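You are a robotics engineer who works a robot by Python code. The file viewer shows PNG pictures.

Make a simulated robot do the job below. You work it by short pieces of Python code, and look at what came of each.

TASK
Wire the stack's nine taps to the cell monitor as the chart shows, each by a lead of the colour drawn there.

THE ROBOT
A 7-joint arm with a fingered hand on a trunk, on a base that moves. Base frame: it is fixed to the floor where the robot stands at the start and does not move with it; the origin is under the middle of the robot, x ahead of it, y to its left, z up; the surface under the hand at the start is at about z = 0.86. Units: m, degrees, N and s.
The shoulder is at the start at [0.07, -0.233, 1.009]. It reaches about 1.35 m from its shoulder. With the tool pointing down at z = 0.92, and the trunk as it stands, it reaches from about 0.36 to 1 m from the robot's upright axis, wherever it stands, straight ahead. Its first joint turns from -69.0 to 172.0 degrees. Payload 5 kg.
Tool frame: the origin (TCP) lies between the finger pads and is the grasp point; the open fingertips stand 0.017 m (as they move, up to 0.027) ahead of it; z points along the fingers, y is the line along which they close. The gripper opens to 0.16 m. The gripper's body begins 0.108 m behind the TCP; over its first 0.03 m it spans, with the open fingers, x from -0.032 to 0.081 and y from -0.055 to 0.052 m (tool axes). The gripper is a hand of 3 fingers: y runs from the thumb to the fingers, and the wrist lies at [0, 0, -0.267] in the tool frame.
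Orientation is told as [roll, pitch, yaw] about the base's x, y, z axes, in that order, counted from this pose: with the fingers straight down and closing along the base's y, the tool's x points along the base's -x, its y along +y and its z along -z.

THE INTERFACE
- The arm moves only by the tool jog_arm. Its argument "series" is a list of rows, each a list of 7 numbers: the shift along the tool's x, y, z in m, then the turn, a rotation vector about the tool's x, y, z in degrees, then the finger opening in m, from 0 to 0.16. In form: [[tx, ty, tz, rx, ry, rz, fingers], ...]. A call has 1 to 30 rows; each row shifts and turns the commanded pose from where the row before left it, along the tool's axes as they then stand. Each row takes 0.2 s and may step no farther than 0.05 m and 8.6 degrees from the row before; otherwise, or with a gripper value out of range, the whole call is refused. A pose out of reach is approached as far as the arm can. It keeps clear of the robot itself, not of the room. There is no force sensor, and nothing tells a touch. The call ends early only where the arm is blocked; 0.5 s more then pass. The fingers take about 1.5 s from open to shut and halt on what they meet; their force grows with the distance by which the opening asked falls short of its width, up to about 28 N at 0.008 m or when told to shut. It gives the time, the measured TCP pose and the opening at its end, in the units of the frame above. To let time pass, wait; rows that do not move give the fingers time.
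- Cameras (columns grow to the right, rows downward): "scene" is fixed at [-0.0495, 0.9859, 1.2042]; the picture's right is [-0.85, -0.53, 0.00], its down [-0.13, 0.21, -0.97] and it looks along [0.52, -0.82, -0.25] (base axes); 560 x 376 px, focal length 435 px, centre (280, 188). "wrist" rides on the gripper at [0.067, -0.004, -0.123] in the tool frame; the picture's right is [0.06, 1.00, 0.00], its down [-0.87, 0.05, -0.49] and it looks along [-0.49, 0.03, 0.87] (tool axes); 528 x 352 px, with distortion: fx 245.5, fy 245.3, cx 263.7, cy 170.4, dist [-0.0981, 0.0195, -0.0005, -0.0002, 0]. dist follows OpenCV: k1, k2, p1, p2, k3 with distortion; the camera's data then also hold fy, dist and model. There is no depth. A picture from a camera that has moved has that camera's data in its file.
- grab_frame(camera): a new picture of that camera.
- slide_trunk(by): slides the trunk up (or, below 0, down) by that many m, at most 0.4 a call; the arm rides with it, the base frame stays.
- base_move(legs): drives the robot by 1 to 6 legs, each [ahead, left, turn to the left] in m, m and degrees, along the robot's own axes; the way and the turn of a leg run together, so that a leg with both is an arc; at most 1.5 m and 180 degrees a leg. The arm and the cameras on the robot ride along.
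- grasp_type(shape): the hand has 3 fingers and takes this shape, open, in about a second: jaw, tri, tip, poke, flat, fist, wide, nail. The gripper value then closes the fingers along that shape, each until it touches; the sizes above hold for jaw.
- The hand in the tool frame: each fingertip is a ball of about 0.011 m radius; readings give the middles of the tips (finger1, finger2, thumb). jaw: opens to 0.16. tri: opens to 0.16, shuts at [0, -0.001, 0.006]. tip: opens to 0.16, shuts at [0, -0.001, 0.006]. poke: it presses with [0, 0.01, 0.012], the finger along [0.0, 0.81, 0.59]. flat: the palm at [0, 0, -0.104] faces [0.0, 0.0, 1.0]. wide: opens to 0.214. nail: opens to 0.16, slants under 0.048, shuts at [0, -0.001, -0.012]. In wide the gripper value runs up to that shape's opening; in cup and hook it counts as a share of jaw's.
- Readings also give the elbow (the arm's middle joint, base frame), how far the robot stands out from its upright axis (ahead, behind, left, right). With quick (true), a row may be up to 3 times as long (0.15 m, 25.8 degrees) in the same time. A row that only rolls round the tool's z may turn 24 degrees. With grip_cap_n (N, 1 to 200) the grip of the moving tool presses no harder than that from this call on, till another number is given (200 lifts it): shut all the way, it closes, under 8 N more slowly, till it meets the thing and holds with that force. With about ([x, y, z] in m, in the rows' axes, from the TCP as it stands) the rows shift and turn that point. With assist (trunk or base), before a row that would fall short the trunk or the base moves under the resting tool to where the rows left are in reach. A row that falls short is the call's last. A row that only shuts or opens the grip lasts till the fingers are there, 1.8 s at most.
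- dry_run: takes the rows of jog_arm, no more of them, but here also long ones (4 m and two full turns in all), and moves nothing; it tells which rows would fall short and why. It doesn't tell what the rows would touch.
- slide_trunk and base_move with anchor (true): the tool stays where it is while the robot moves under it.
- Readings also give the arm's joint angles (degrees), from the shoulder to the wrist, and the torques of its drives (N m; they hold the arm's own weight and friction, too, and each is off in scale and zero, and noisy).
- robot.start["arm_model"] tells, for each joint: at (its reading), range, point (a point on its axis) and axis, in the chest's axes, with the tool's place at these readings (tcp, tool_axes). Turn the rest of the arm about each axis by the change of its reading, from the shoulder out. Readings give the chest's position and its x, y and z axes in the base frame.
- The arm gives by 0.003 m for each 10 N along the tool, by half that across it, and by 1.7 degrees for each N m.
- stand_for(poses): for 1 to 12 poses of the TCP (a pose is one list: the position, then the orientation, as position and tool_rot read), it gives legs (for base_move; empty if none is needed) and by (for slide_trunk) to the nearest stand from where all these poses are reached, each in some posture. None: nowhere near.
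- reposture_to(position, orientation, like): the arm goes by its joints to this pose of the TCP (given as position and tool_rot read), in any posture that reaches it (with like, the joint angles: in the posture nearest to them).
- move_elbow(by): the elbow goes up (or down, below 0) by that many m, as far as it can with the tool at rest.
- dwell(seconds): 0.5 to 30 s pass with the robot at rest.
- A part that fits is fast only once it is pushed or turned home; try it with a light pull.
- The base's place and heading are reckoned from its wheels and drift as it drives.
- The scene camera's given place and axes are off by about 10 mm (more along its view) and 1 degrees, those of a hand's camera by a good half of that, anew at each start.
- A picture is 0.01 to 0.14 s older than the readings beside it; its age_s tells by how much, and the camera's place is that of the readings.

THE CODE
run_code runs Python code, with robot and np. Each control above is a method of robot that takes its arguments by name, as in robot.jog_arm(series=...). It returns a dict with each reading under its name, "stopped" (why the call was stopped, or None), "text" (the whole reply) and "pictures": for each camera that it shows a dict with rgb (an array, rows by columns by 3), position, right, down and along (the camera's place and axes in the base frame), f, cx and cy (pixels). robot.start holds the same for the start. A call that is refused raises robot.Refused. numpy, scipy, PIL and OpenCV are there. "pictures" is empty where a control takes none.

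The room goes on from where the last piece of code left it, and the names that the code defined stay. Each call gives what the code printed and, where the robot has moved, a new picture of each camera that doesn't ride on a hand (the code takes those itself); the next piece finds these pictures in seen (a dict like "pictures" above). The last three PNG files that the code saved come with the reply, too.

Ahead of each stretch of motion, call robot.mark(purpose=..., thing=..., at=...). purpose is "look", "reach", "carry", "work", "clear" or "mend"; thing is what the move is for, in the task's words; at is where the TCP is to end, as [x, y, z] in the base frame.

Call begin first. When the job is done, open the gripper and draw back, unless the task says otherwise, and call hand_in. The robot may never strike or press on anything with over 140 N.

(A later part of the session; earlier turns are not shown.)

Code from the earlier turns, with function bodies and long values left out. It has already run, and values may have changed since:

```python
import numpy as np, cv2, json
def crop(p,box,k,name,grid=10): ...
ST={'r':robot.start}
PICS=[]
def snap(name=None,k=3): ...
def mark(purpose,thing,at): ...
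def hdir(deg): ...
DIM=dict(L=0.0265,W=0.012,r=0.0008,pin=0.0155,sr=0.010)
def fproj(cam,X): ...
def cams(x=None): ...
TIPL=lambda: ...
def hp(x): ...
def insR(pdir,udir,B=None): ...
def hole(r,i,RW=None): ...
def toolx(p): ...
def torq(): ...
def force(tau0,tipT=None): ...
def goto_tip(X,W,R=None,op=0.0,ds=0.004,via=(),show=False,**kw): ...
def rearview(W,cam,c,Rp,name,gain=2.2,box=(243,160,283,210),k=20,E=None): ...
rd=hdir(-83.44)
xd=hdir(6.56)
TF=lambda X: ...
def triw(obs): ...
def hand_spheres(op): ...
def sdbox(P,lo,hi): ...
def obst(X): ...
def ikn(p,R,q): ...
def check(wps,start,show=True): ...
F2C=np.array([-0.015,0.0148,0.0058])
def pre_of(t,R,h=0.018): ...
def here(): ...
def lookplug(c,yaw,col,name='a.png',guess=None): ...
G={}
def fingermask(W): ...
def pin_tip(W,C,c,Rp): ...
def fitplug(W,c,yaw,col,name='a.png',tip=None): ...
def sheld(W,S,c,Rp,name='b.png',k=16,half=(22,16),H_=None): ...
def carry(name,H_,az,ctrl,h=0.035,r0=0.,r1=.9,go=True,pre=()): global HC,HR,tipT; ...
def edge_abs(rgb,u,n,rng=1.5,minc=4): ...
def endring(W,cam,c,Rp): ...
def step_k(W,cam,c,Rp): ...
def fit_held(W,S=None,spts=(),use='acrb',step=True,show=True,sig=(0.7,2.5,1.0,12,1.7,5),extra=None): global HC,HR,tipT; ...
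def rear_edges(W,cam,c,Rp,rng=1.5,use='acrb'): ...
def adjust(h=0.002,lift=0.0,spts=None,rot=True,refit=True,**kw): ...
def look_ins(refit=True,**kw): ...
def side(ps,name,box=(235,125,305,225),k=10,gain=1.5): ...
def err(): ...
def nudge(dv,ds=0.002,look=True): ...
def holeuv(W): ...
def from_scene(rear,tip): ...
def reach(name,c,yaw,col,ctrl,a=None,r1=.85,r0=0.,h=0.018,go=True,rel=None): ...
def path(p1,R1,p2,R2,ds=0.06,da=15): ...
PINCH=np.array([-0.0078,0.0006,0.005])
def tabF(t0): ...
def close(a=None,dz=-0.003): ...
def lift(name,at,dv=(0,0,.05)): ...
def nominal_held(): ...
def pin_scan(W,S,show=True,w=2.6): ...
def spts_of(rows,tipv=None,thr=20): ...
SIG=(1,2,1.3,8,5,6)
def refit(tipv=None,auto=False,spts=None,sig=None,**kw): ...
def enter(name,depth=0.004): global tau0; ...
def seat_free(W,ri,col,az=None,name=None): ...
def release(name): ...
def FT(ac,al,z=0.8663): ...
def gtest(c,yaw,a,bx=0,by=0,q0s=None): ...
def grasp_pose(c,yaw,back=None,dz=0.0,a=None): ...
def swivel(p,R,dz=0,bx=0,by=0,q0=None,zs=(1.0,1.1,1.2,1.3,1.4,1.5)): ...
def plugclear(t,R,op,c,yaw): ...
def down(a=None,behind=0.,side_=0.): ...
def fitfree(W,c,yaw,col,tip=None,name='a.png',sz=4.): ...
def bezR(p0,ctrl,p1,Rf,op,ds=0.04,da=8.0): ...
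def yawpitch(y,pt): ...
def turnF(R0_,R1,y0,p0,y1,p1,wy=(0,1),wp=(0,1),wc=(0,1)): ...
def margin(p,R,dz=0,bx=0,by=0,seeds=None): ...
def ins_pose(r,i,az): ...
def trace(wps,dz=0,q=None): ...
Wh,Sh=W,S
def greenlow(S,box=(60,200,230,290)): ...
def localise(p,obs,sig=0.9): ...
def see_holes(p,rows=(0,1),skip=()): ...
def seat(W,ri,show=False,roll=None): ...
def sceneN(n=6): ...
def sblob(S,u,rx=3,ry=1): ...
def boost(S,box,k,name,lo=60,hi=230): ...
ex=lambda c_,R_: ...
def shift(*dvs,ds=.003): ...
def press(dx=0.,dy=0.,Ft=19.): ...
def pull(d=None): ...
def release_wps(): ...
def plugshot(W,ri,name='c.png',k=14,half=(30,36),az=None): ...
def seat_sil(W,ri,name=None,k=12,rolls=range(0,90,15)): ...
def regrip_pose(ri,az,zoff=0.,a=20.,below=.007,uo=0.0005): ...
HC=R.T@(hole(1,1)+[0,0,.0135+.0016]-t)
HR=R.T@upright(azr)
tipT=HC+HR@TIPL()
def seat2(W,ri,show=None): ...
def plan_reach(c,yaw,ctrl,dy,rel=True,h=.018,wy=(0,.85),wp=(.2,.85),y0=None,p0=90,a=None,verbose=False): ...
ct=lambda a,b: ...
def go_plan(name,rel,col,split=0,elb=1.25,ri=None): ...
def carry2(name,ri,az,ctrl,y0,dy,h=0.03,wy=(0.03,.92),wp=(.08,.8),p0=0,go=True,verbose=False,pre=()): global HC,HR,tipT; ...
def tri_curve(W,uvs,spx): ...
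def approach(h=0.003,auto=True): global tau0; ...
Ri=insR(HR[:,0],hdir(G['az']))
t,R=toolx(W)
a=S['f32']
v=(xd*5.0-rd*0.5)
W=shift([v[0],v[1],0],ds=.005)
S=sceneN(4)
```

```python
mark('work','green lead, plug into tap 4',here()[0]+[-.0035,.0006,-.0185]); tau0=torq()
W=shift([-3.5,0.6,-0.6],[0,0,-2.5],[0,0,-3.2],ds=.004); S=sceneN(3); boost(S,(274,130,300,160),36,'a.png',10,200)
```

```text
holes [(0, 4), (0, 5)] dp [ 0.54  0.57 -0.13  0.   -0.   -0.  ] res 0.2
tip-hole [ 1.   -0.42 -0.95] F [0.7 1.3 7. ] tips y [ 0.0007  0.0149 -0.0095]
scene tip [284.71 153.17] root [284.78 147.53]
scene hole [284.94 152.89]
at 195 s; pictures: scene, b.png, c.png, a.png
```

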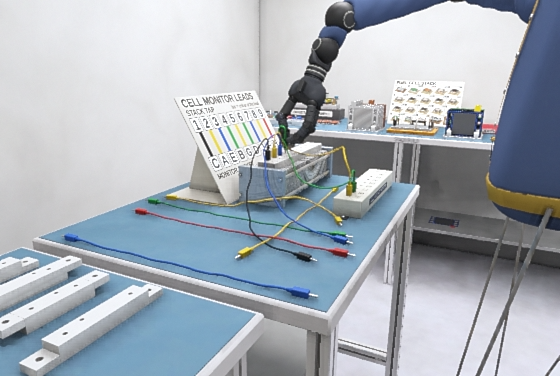

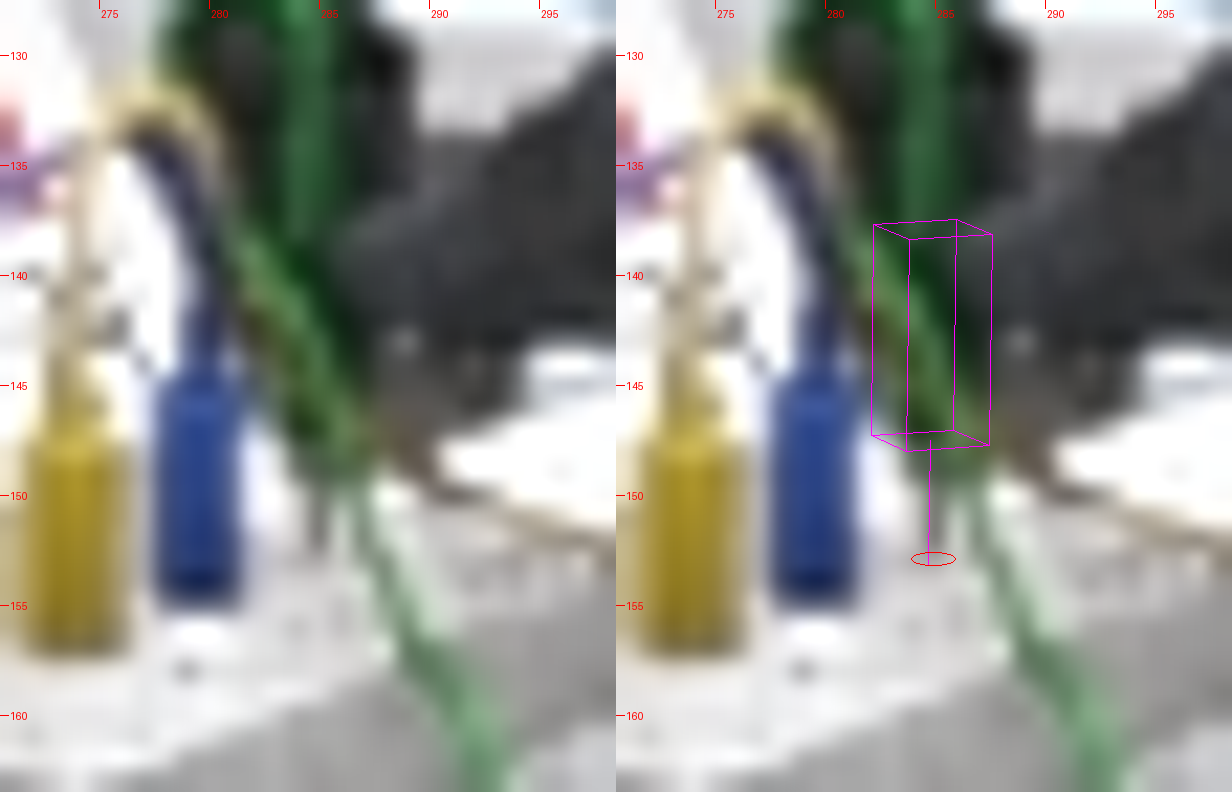

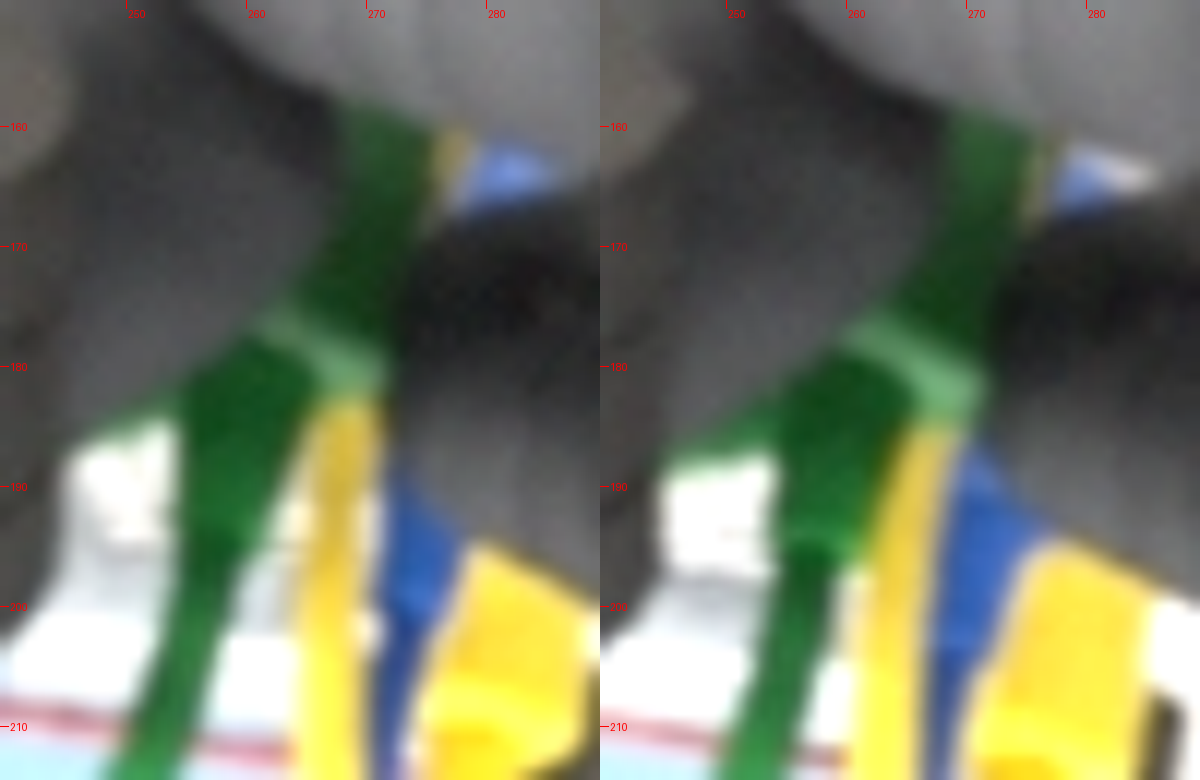

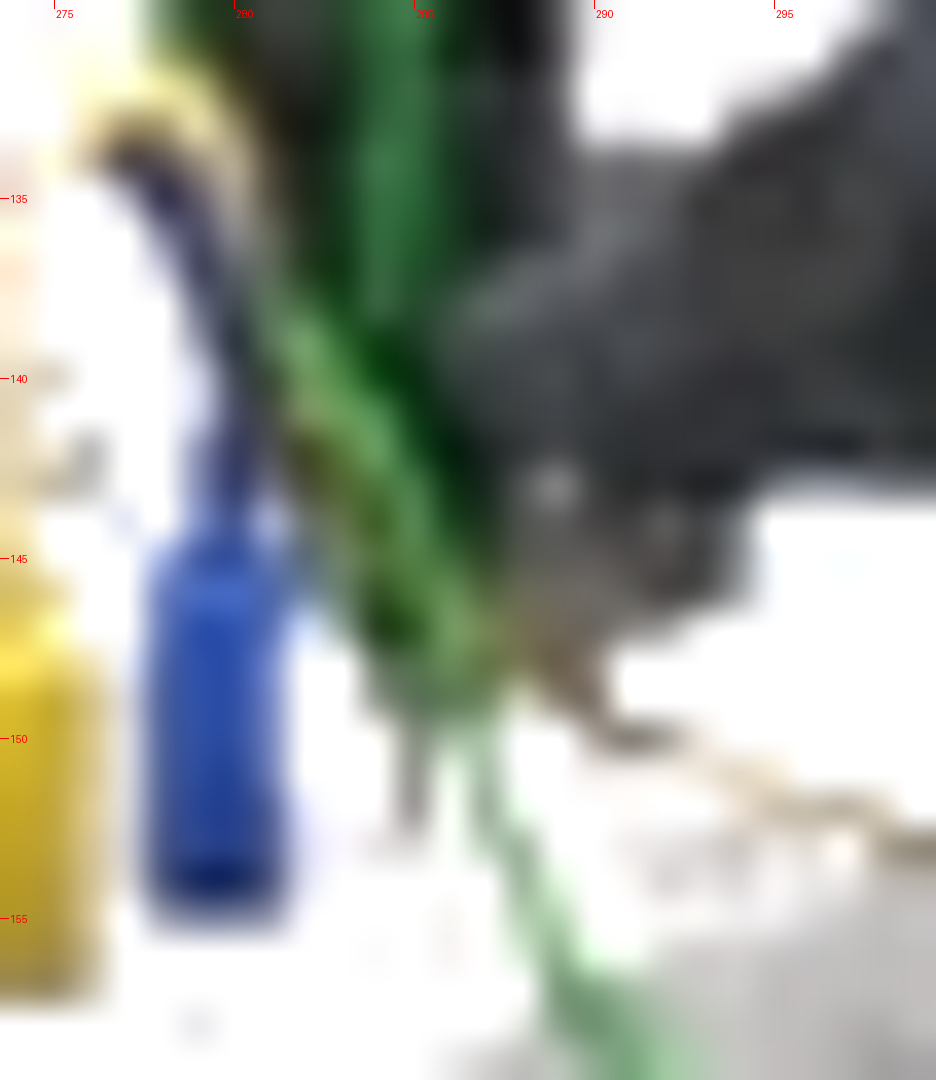

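```python
W=G['Wa']; G['Sa']=S; t,R=toolx(W); H_=G['H']; xs=G['x'].copy()
ex=lambda c_,R_:[((t+R@(c_+R_@TIPL()))[2]-H_[2])*1e3/.6]
refit(spts=[(.024,(284.9,150.5),np.array([.3,99])),(.0295,(284.85,152.7),np.array([.3,.3]))],extra=ex,sig=(1.5,2,1.5,8,5,6))
S0_=G['Ss']; print([ (i,fproj(cams(),hole(0,i))[0].round(2)) for i in range(2,7)])
for Sx in (Sh,):
    g=Sx['rgb'].astype(float)@[.3,.59,.11]; print(g[149:156,281:294].round().astype(int))
```

```text
pin rows v,u,dark,model: [(149, 285.43, 30, 284.77), (150, 285.21, 39, 284.75), (151, 285.0, 63, 284.74), (152, 284.96, 72, 284.73), (153, 287.59, 93, 284.71), (154, 285.0, 3, 284.7)]
x [-0.5  0.1 -0.5 -0.2  4.7 -0.7] n [11 14  1  8] k None rms 0.36 tip psu [ 39.5  -6.5 -15.9] +- [0.5 2.  1.4]
tip-hole [-0.88  1.56  0.31] dir [-0.031  0.042 -0.999]
scene tip [284.92 152.91] root [284.95 147.21]
scene hole [284.94 152.89]
[(2, array([279.33, 155.13])), (3, array([284.94, 152.89])), (4, array([290.27, 150.77])), (5, array([295.34, 148.75])), (6, array([300.17, 146.83]))]
[[120 237 188 146 166 206 178 237 255 255 255 255 255]
 [122 255 255 202 148 171 203 248 254 254 255 255 255]
 [118 255 255 255 255 253 199 173 189 205 244 254 255]
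 [116 254 255 255 255 255 255 252 198 171 188 232 254]
 [113 252 255 243 241 245 255 255 255 245 175 158 176]
 [114 247 255 255 255 255 255 255 255 255 255 245 209]
 [176 253 255 255 255 249 253 254 255 255 255 255 254]]
at 195 s; pictures: c.png, b.png
```

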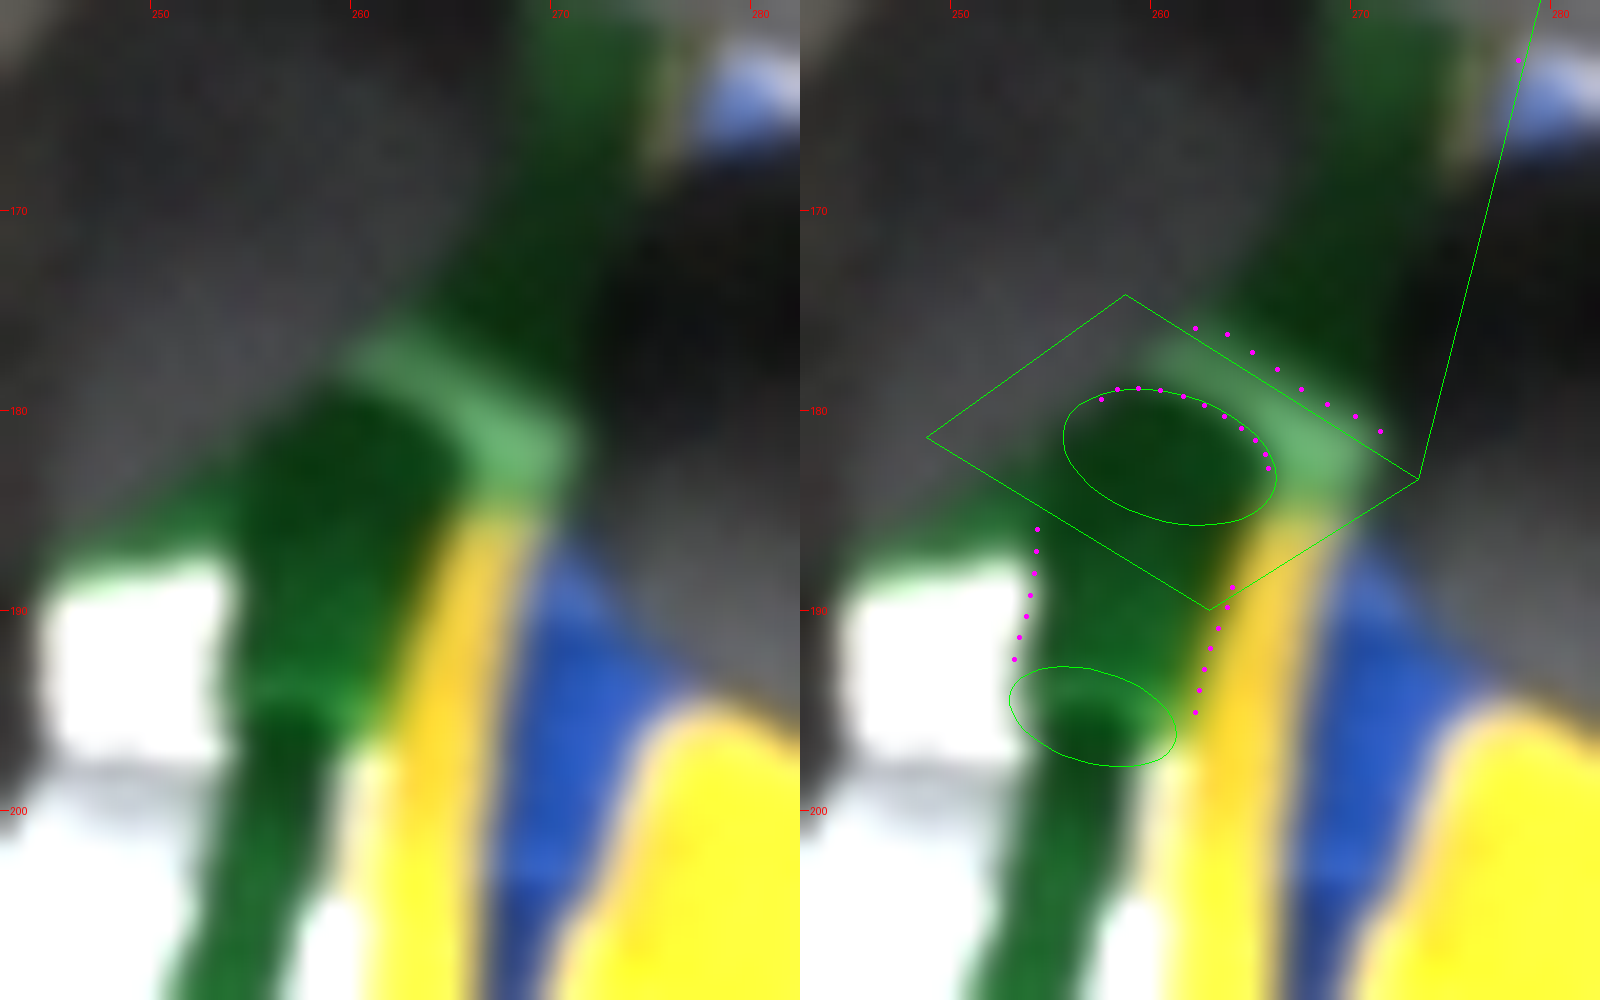

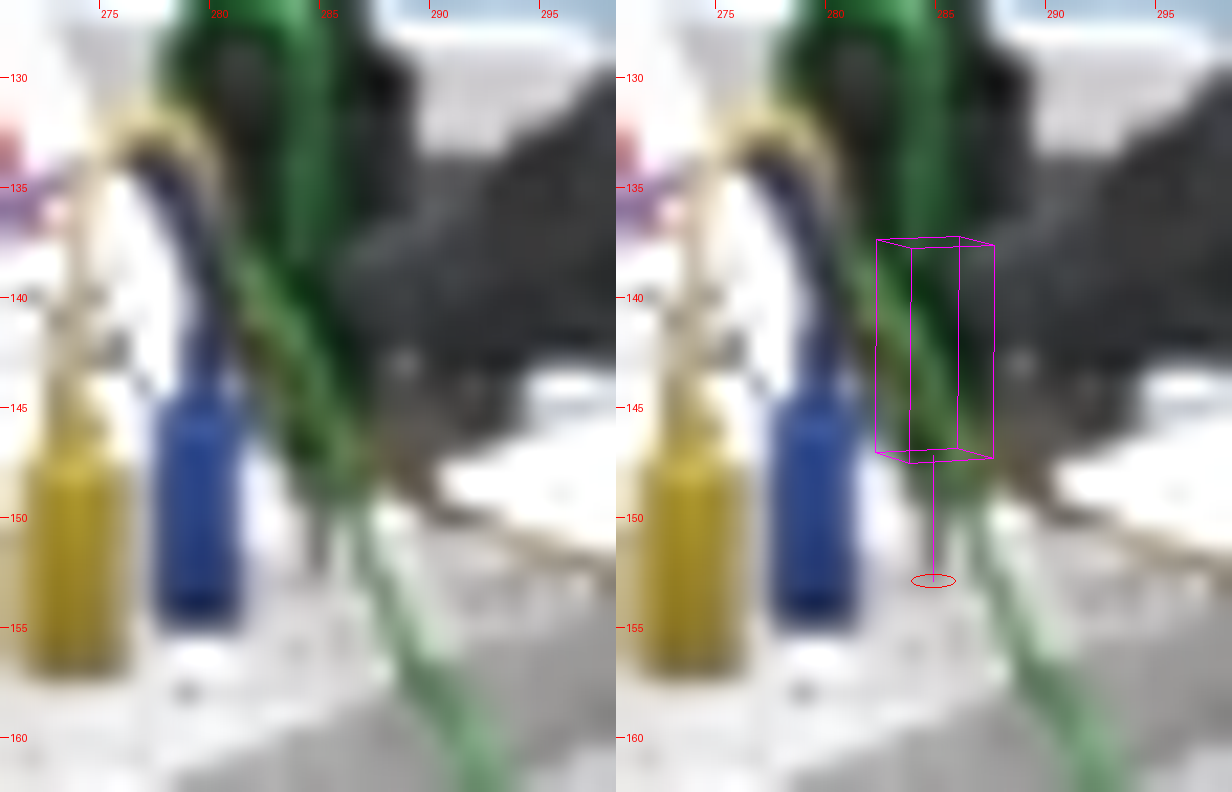

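```python
G['x']=xs; fit_held(G['Ws'],spts=[(.0135,(285.2,137.8),np.array([.5,.5])),(-.0135,(285.0,128.2),np.array([.5,.5]))],sig=SIG,step=False,show=False)
PICS.append(W)
W=shift([0,0,3.6],[-1.1,1.75,0],[0,0,-2.2],[0,0,-2.2],ds=.004); S=sceneN(3); boost(S,(274,130,300,160),36,'a.png',10,200)
```

```text
x [ 1.   0.4 -1.1 -3.2  3.3  1.8] n [11 14  2  8] k None rms 0.43 tip psu [ 41.   -4.6 -15.6] +- [0.8 1.6 2.5]
holes [(0, 4), (0, 5)] dp [-1.6   0.67 -0.2   0.    0.01 -0.01] res 0.1
tip-hole [-0.31  2.28 -3.53] F [ 0.1 -0.1  0.9] tips y [ 0.0007  0.0143 -0.0095]
scene tip [284.59 154.28] root [284.63 148.63]
scene hole [284.94 152.89]
at 197 s; pictures: scene, b.png, c.png, a.png
```

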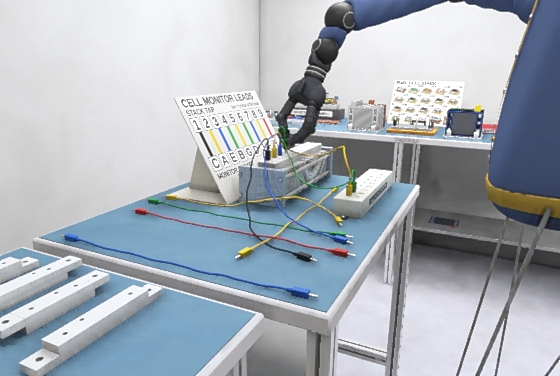

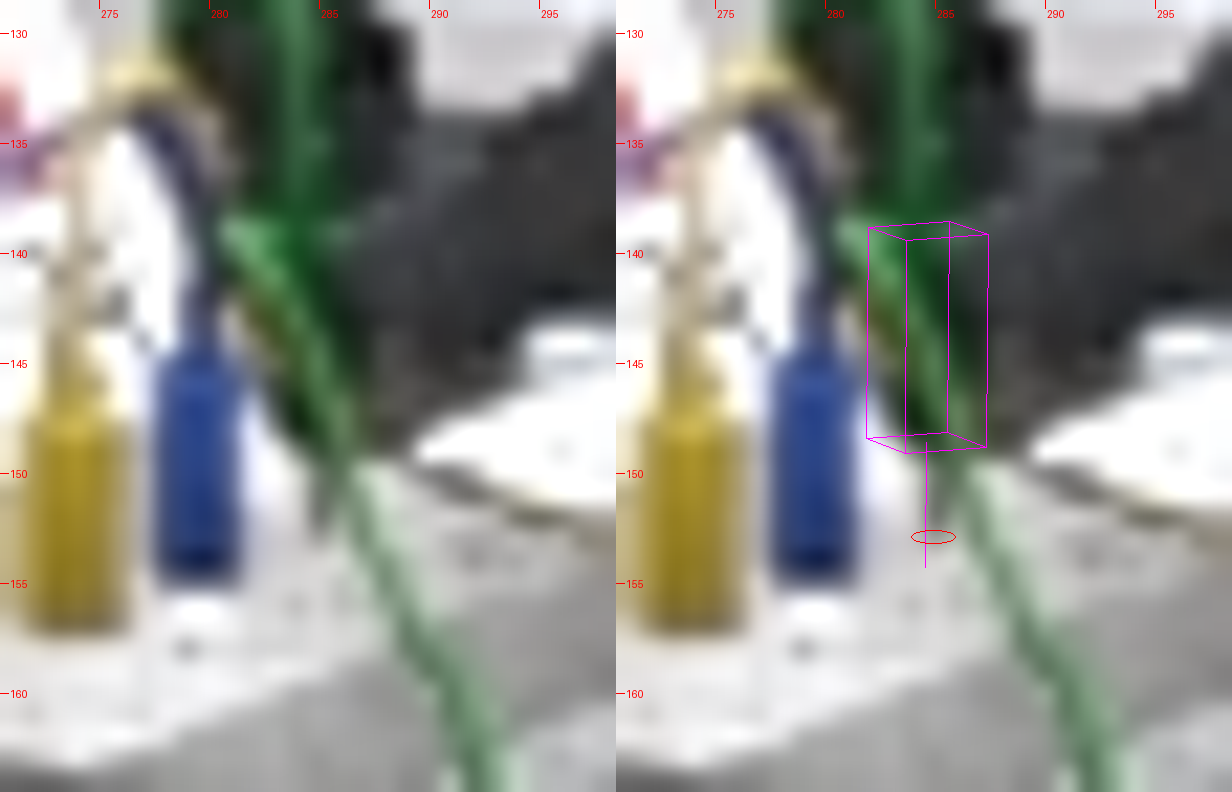

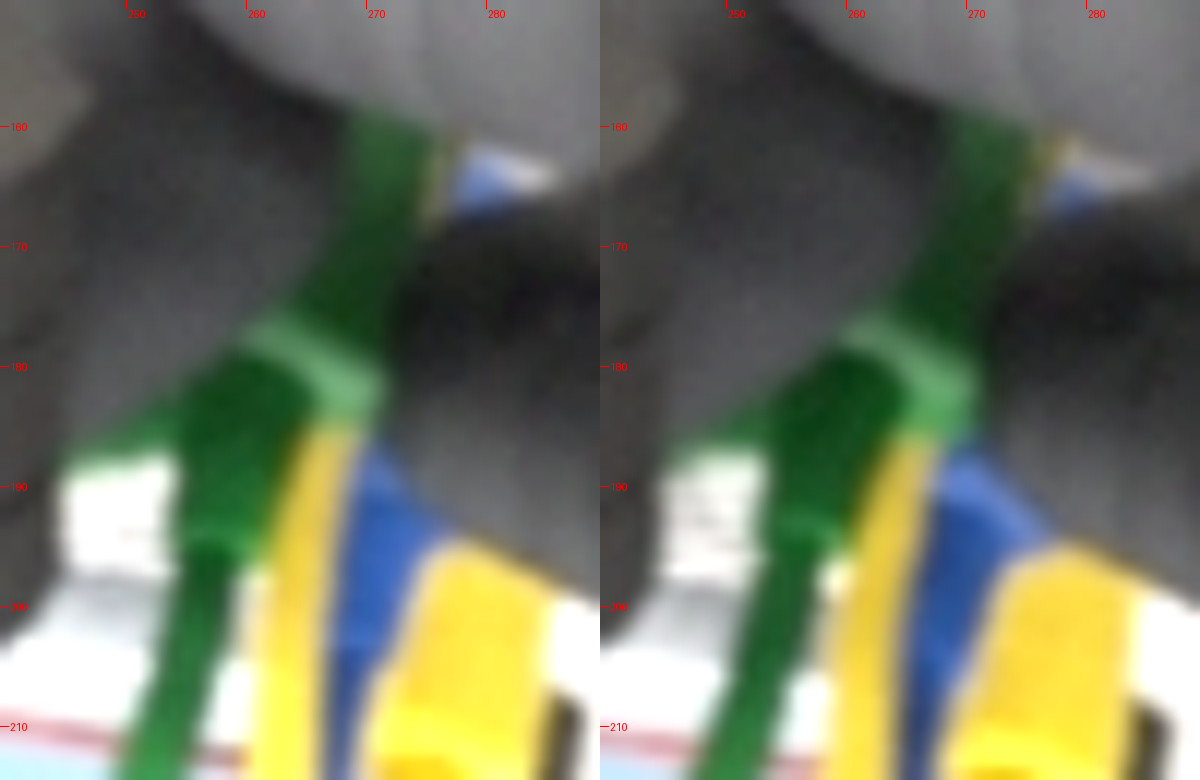

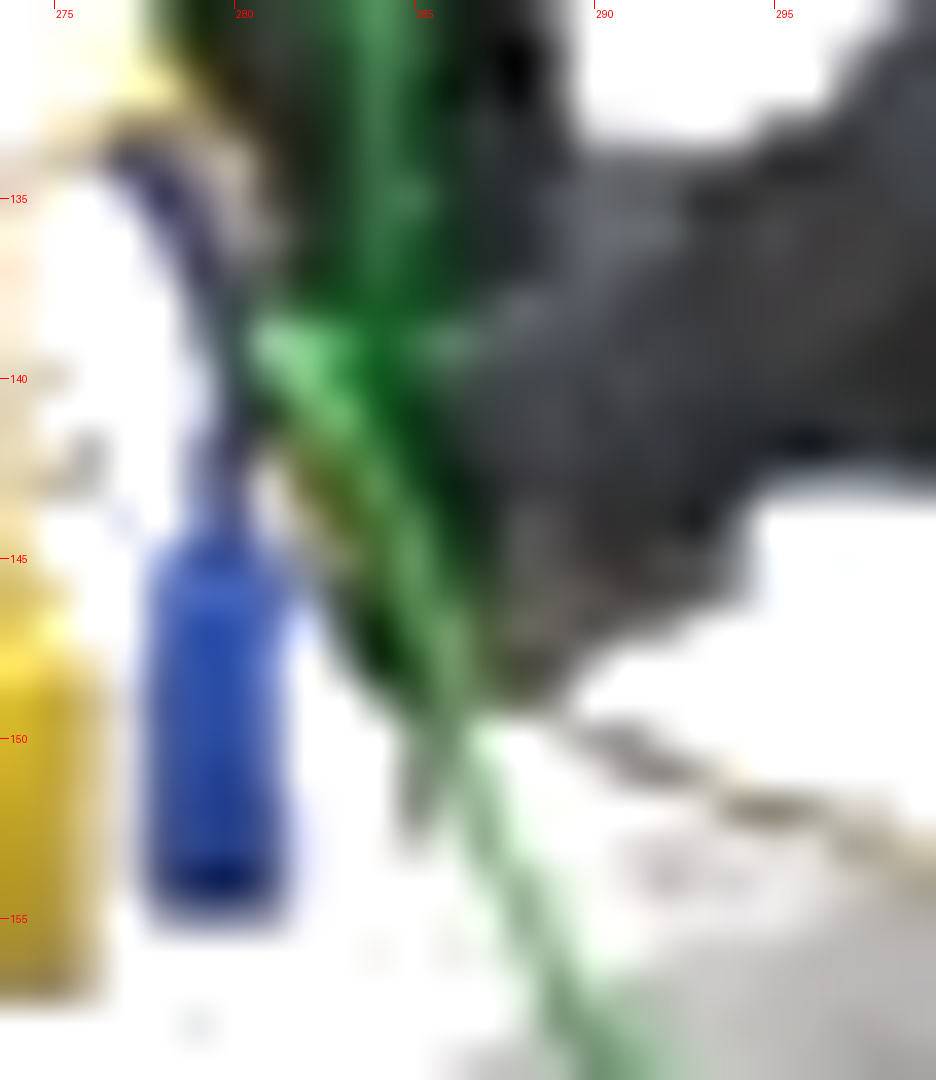

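```python
W=shift([0,0,-8.0],ds=.003); S=sceneN(3); boost(S,(274,130,304,162),32,'a.png',10,230); crop(W,(230,85,380,250),6,'c.png',grid=10)
```

```text
holes [(0, 4), (0, 5)] dp [-0.92  0.87 -0.47 -0.    0.    0.01] res 0.4
tip-hole [-0.01  2.53 -9.54] F [-1.4 -2.3  6.4] tips y [ 0.0014  0.0143 -0.0082]
scene tip [284.43 156.39] root [284.47 150.76]
scene hole [284.94 152.89]
at 198 s; pictures: scene, b.png, a.png, c.png
```

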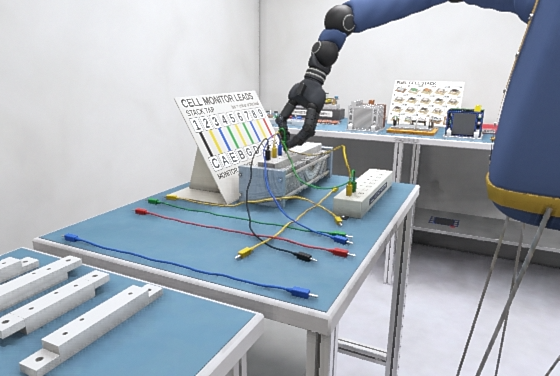

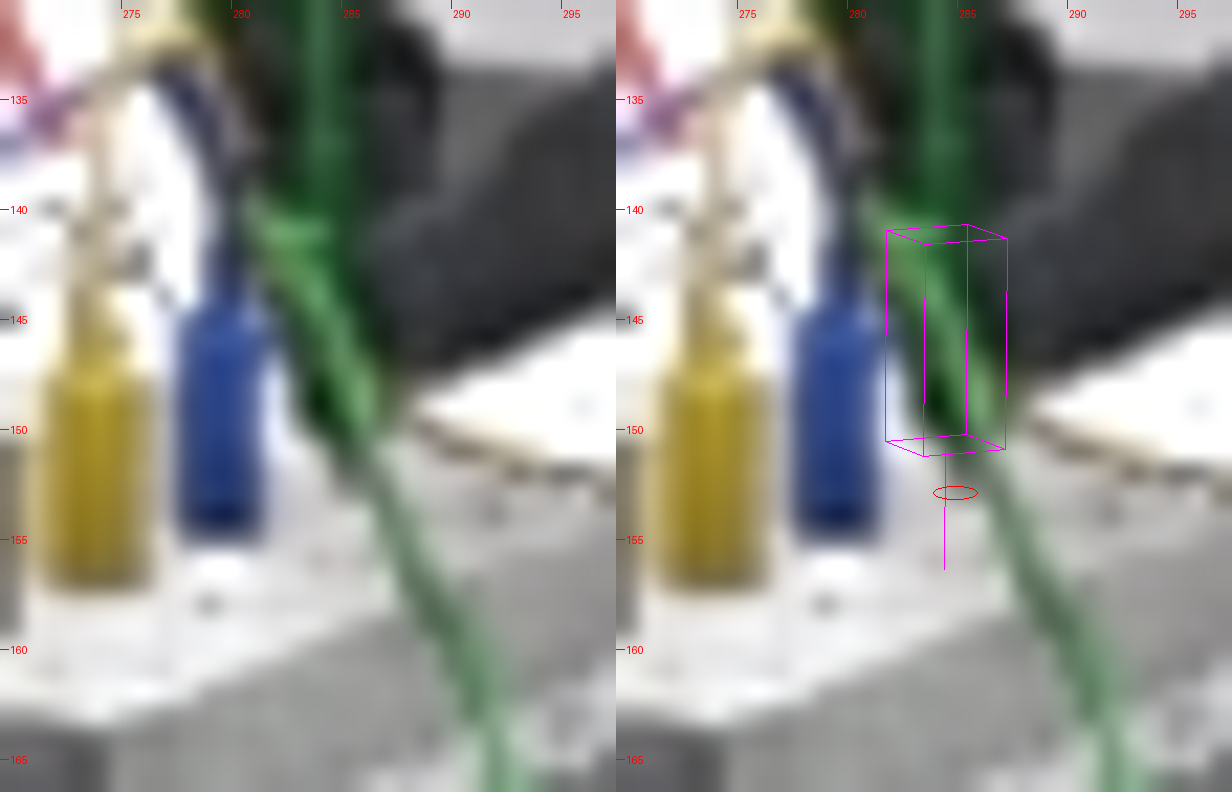

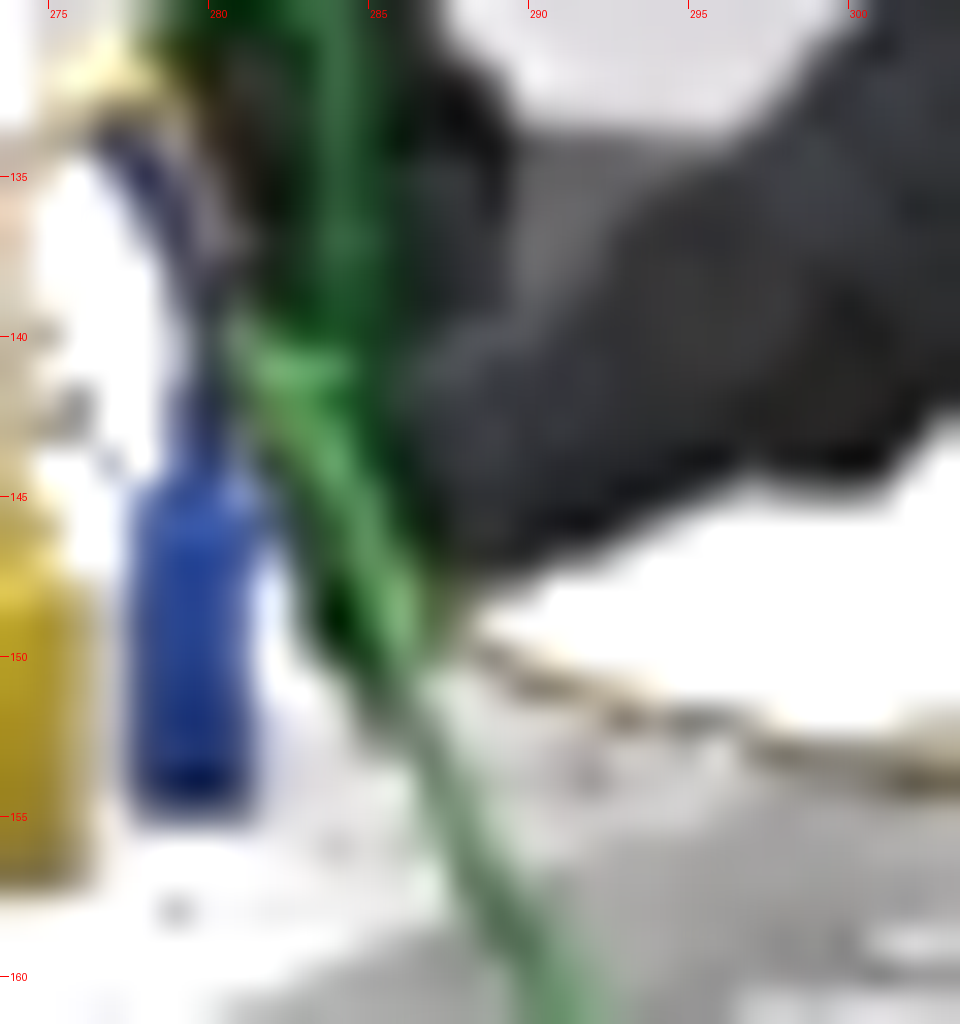

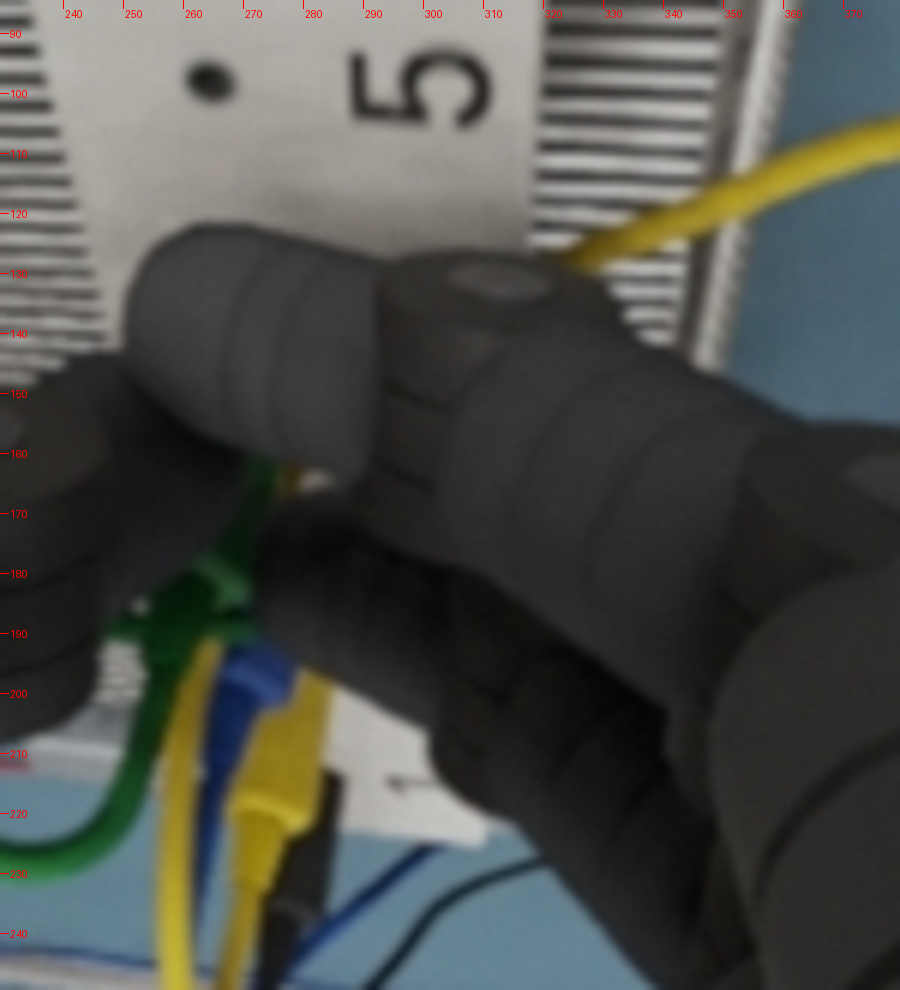

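```python
import inspect
W=snap('a.png',2)
```

```text
at 198 s; pictures: a.png
```

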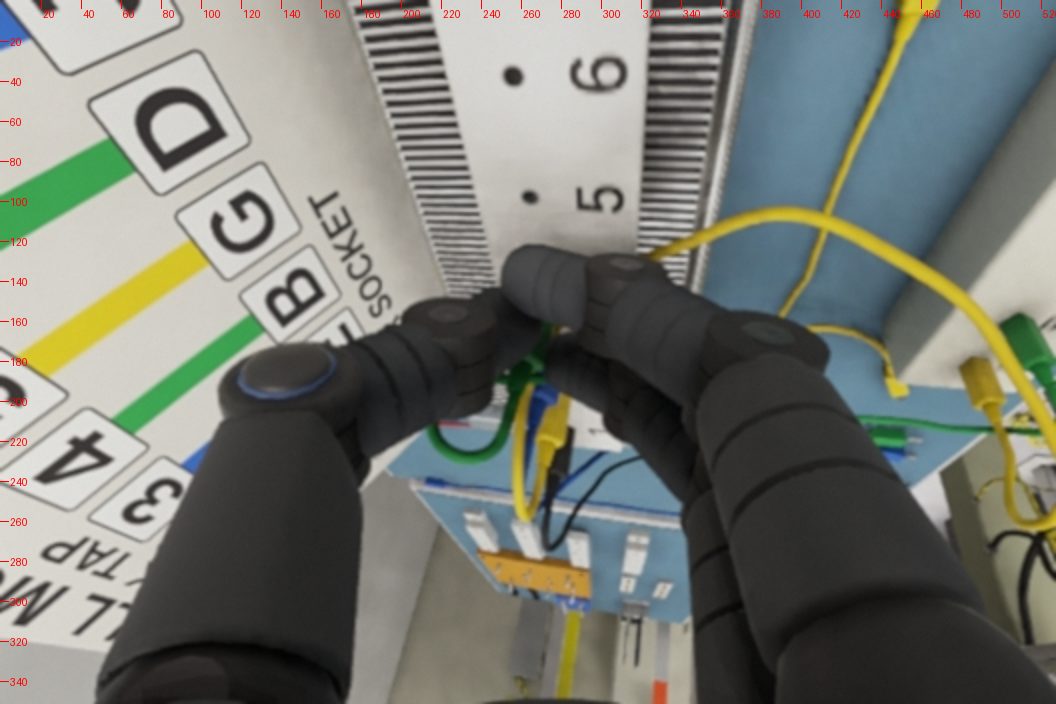

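```python
S=sceneN(3); crop(S,(120,90,440,300),4,'b.png',grid=20)
print(err()*1e3, force(tau0,tipT))
```

```text
[ 0.9133  1.6629 -9.0666] [-1.426  -2.3386  6.4271]
at 198 s; pictures: b.png
```

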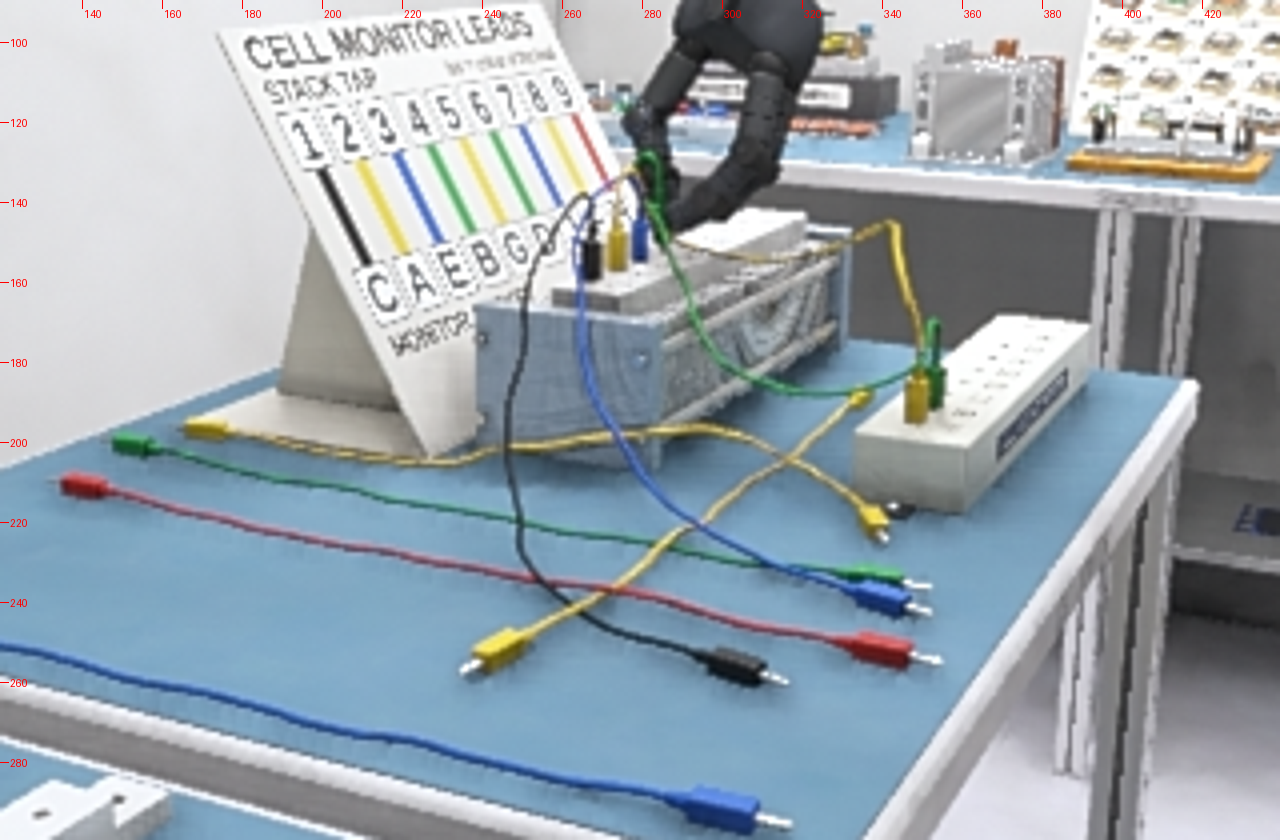

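```python
mark('work','green lead plug into tap 4',G['H']-here()[1]@tipT-[0,0,.016])
press(-0.2,-0.4); print(seat2(PICS[-1],G['ri'],'a.png'))
```

```text
holes [(0, 4), (0, 5)] dp [ 0.15  0.72 -0.92 -0.01 -0.    0.02] res 0.6
tip-hole [ -0.41   1.54 -17.75] F [-4.4 -5.  15.4] tips y [ 0.0014  0.0096 -0.0077]
scene tip [284.71 159.22] root [284.8  153.61]
scene hole [284.94 152.89]
cmd 11.6 seat [-0.44 -3.66]
[ 0.7  -4.86]
at 199 s; pictures: scene, b.png, c.png, a.png
```

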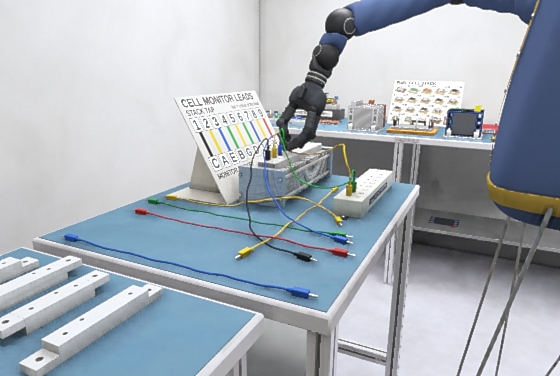

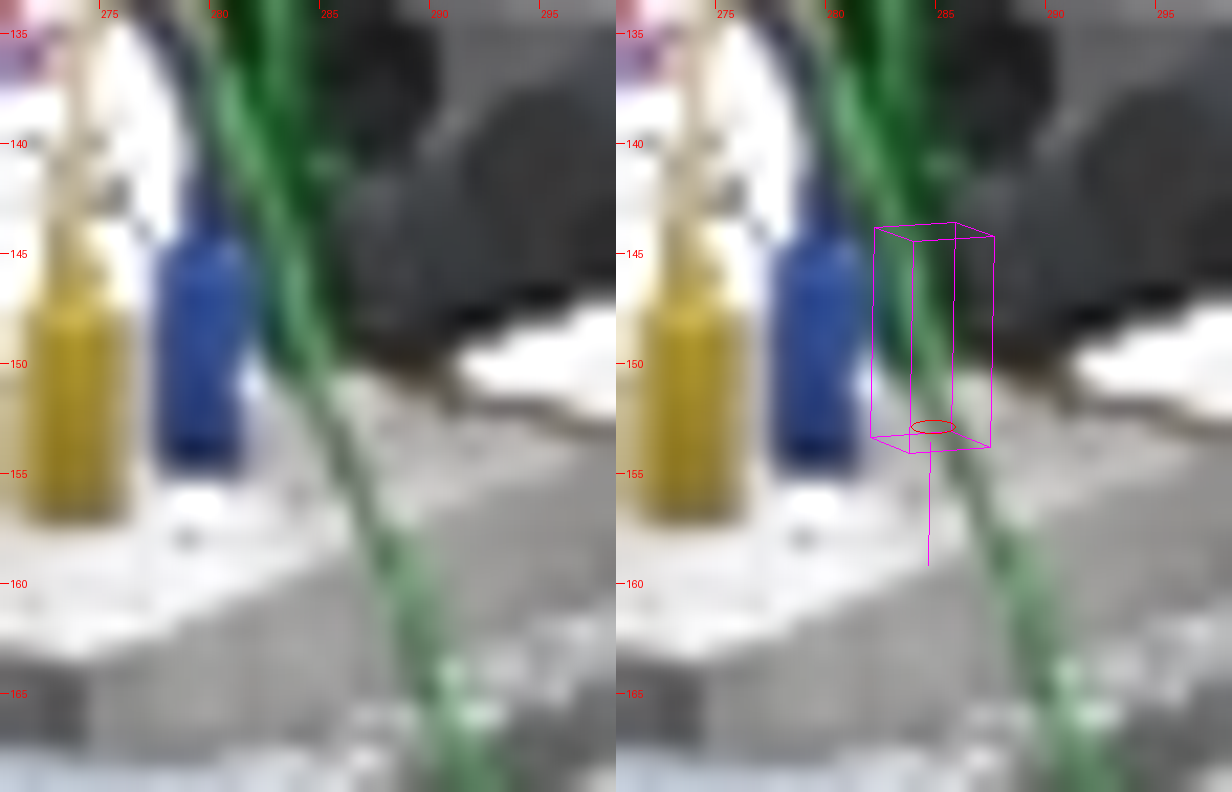

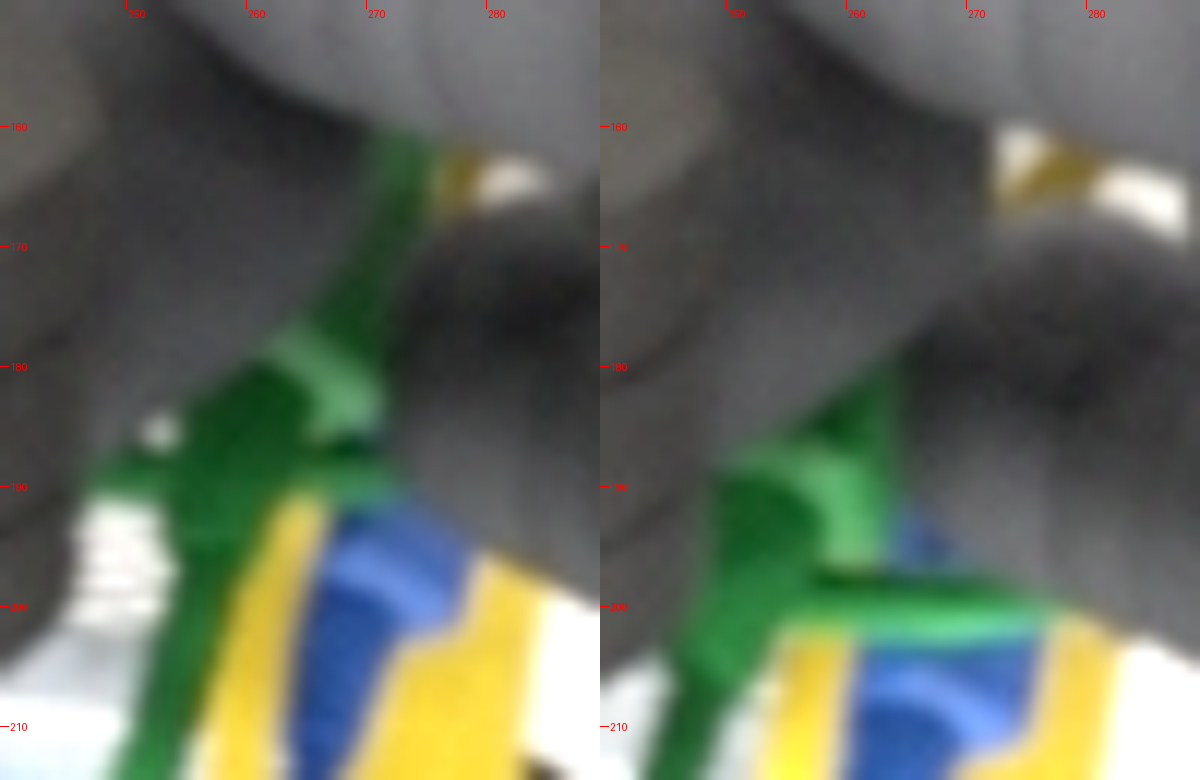

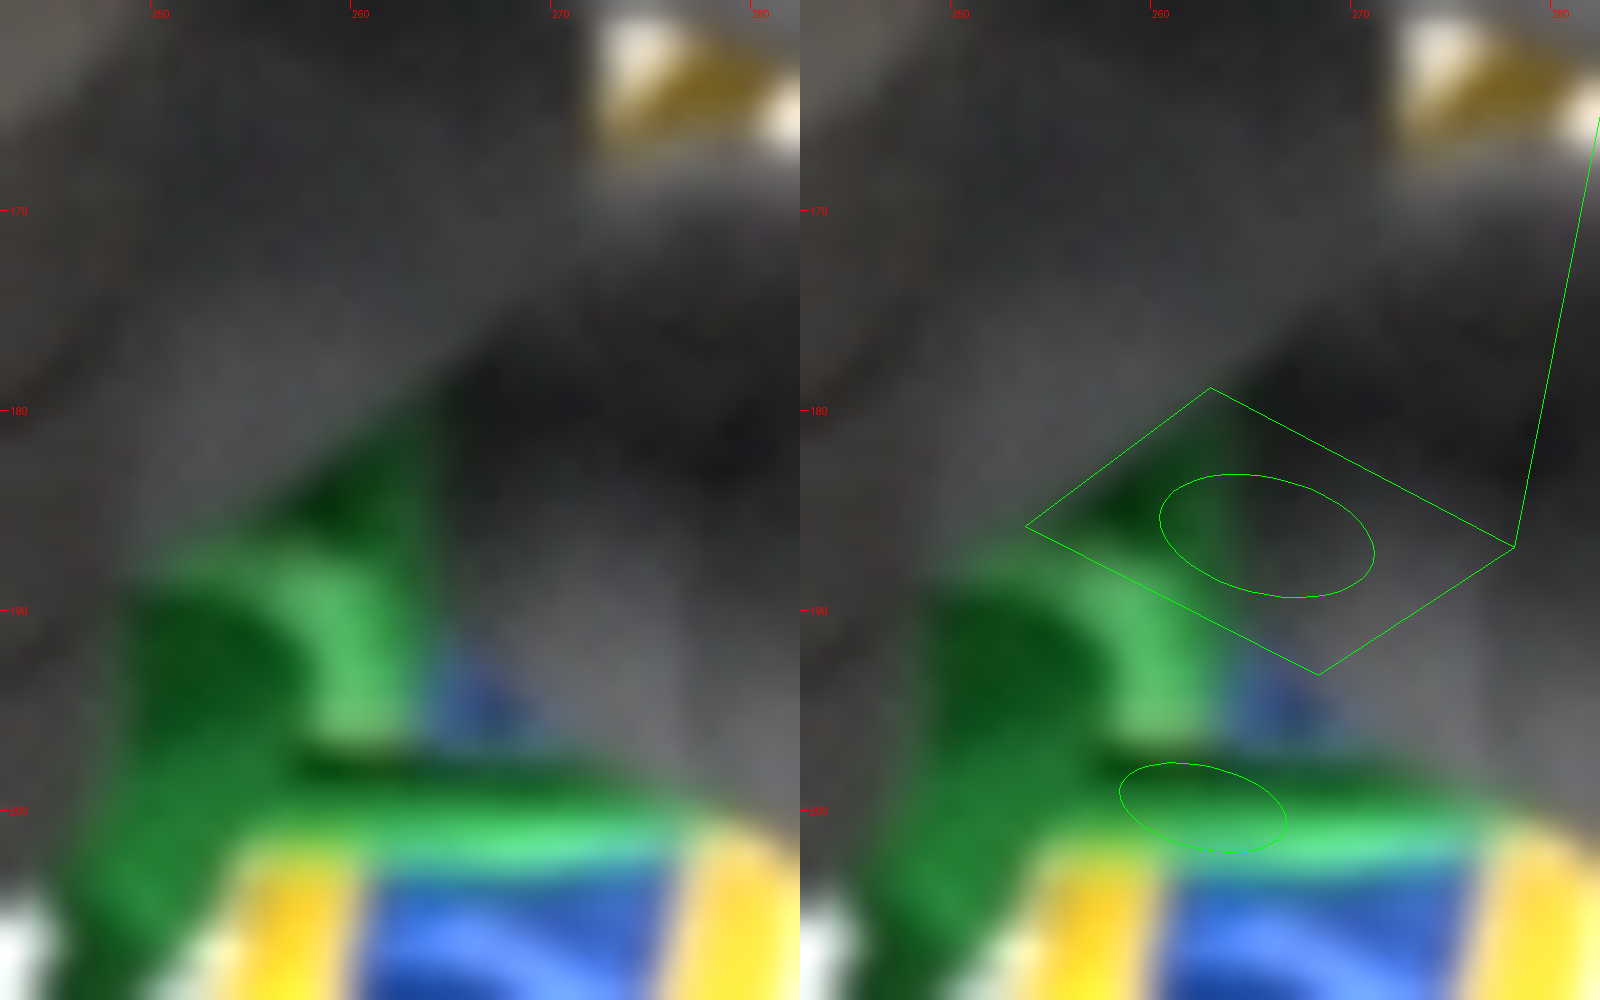

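```python
S=sceneN(8); W=snap()
side([S],'a.png',box=(260,120,310,170),k=20,gain=1.5)
side([W],'b.png',box=(200,110,360,240),k=8,gain=1.8)
t,R=toolx(W); 
for n,p in zip(['f1','f2','th'],ST['r']['fingertips']):
    X=t+R@np.array(p); print(n,((X-G['H'])*1e3).round(1),((np.array(TF(X))-np.array(TF(G['H'])))*1e3).round(1),fproj(cams(),X)[0].round(1))
print(ST['r']['fingertips'],ST['r']['opening'],DIM,PINCH,F2C)
```

```text
f1 [ -3.1 -28.5  16.3] [[-6.3 27.9 16.3]] [291.2 145.8]
f2 [-11.2   1.5  24.9] [[-10.9  -2.8  24.9]] [288.2 144.6]
th [  6.  -14.2  22.1] [[ 4.3 14.8 22.1]] [285.9 144.2]
[[0.0157, 0.0014, 0.0014], [-0.0153, 0.0096, 0.0045], [0.0005, -0.0077, 0.0038]] 0.0002 {'L': 0.027, 'W': 0.0114, 'r': 0.0013, 'pin': 0.016, 'sr': 0.01} [-0.0078  0.0006  0.005 ] [-0.015   0.0148  0.0058]
at 199 s; pictures: a.png, b.png
```

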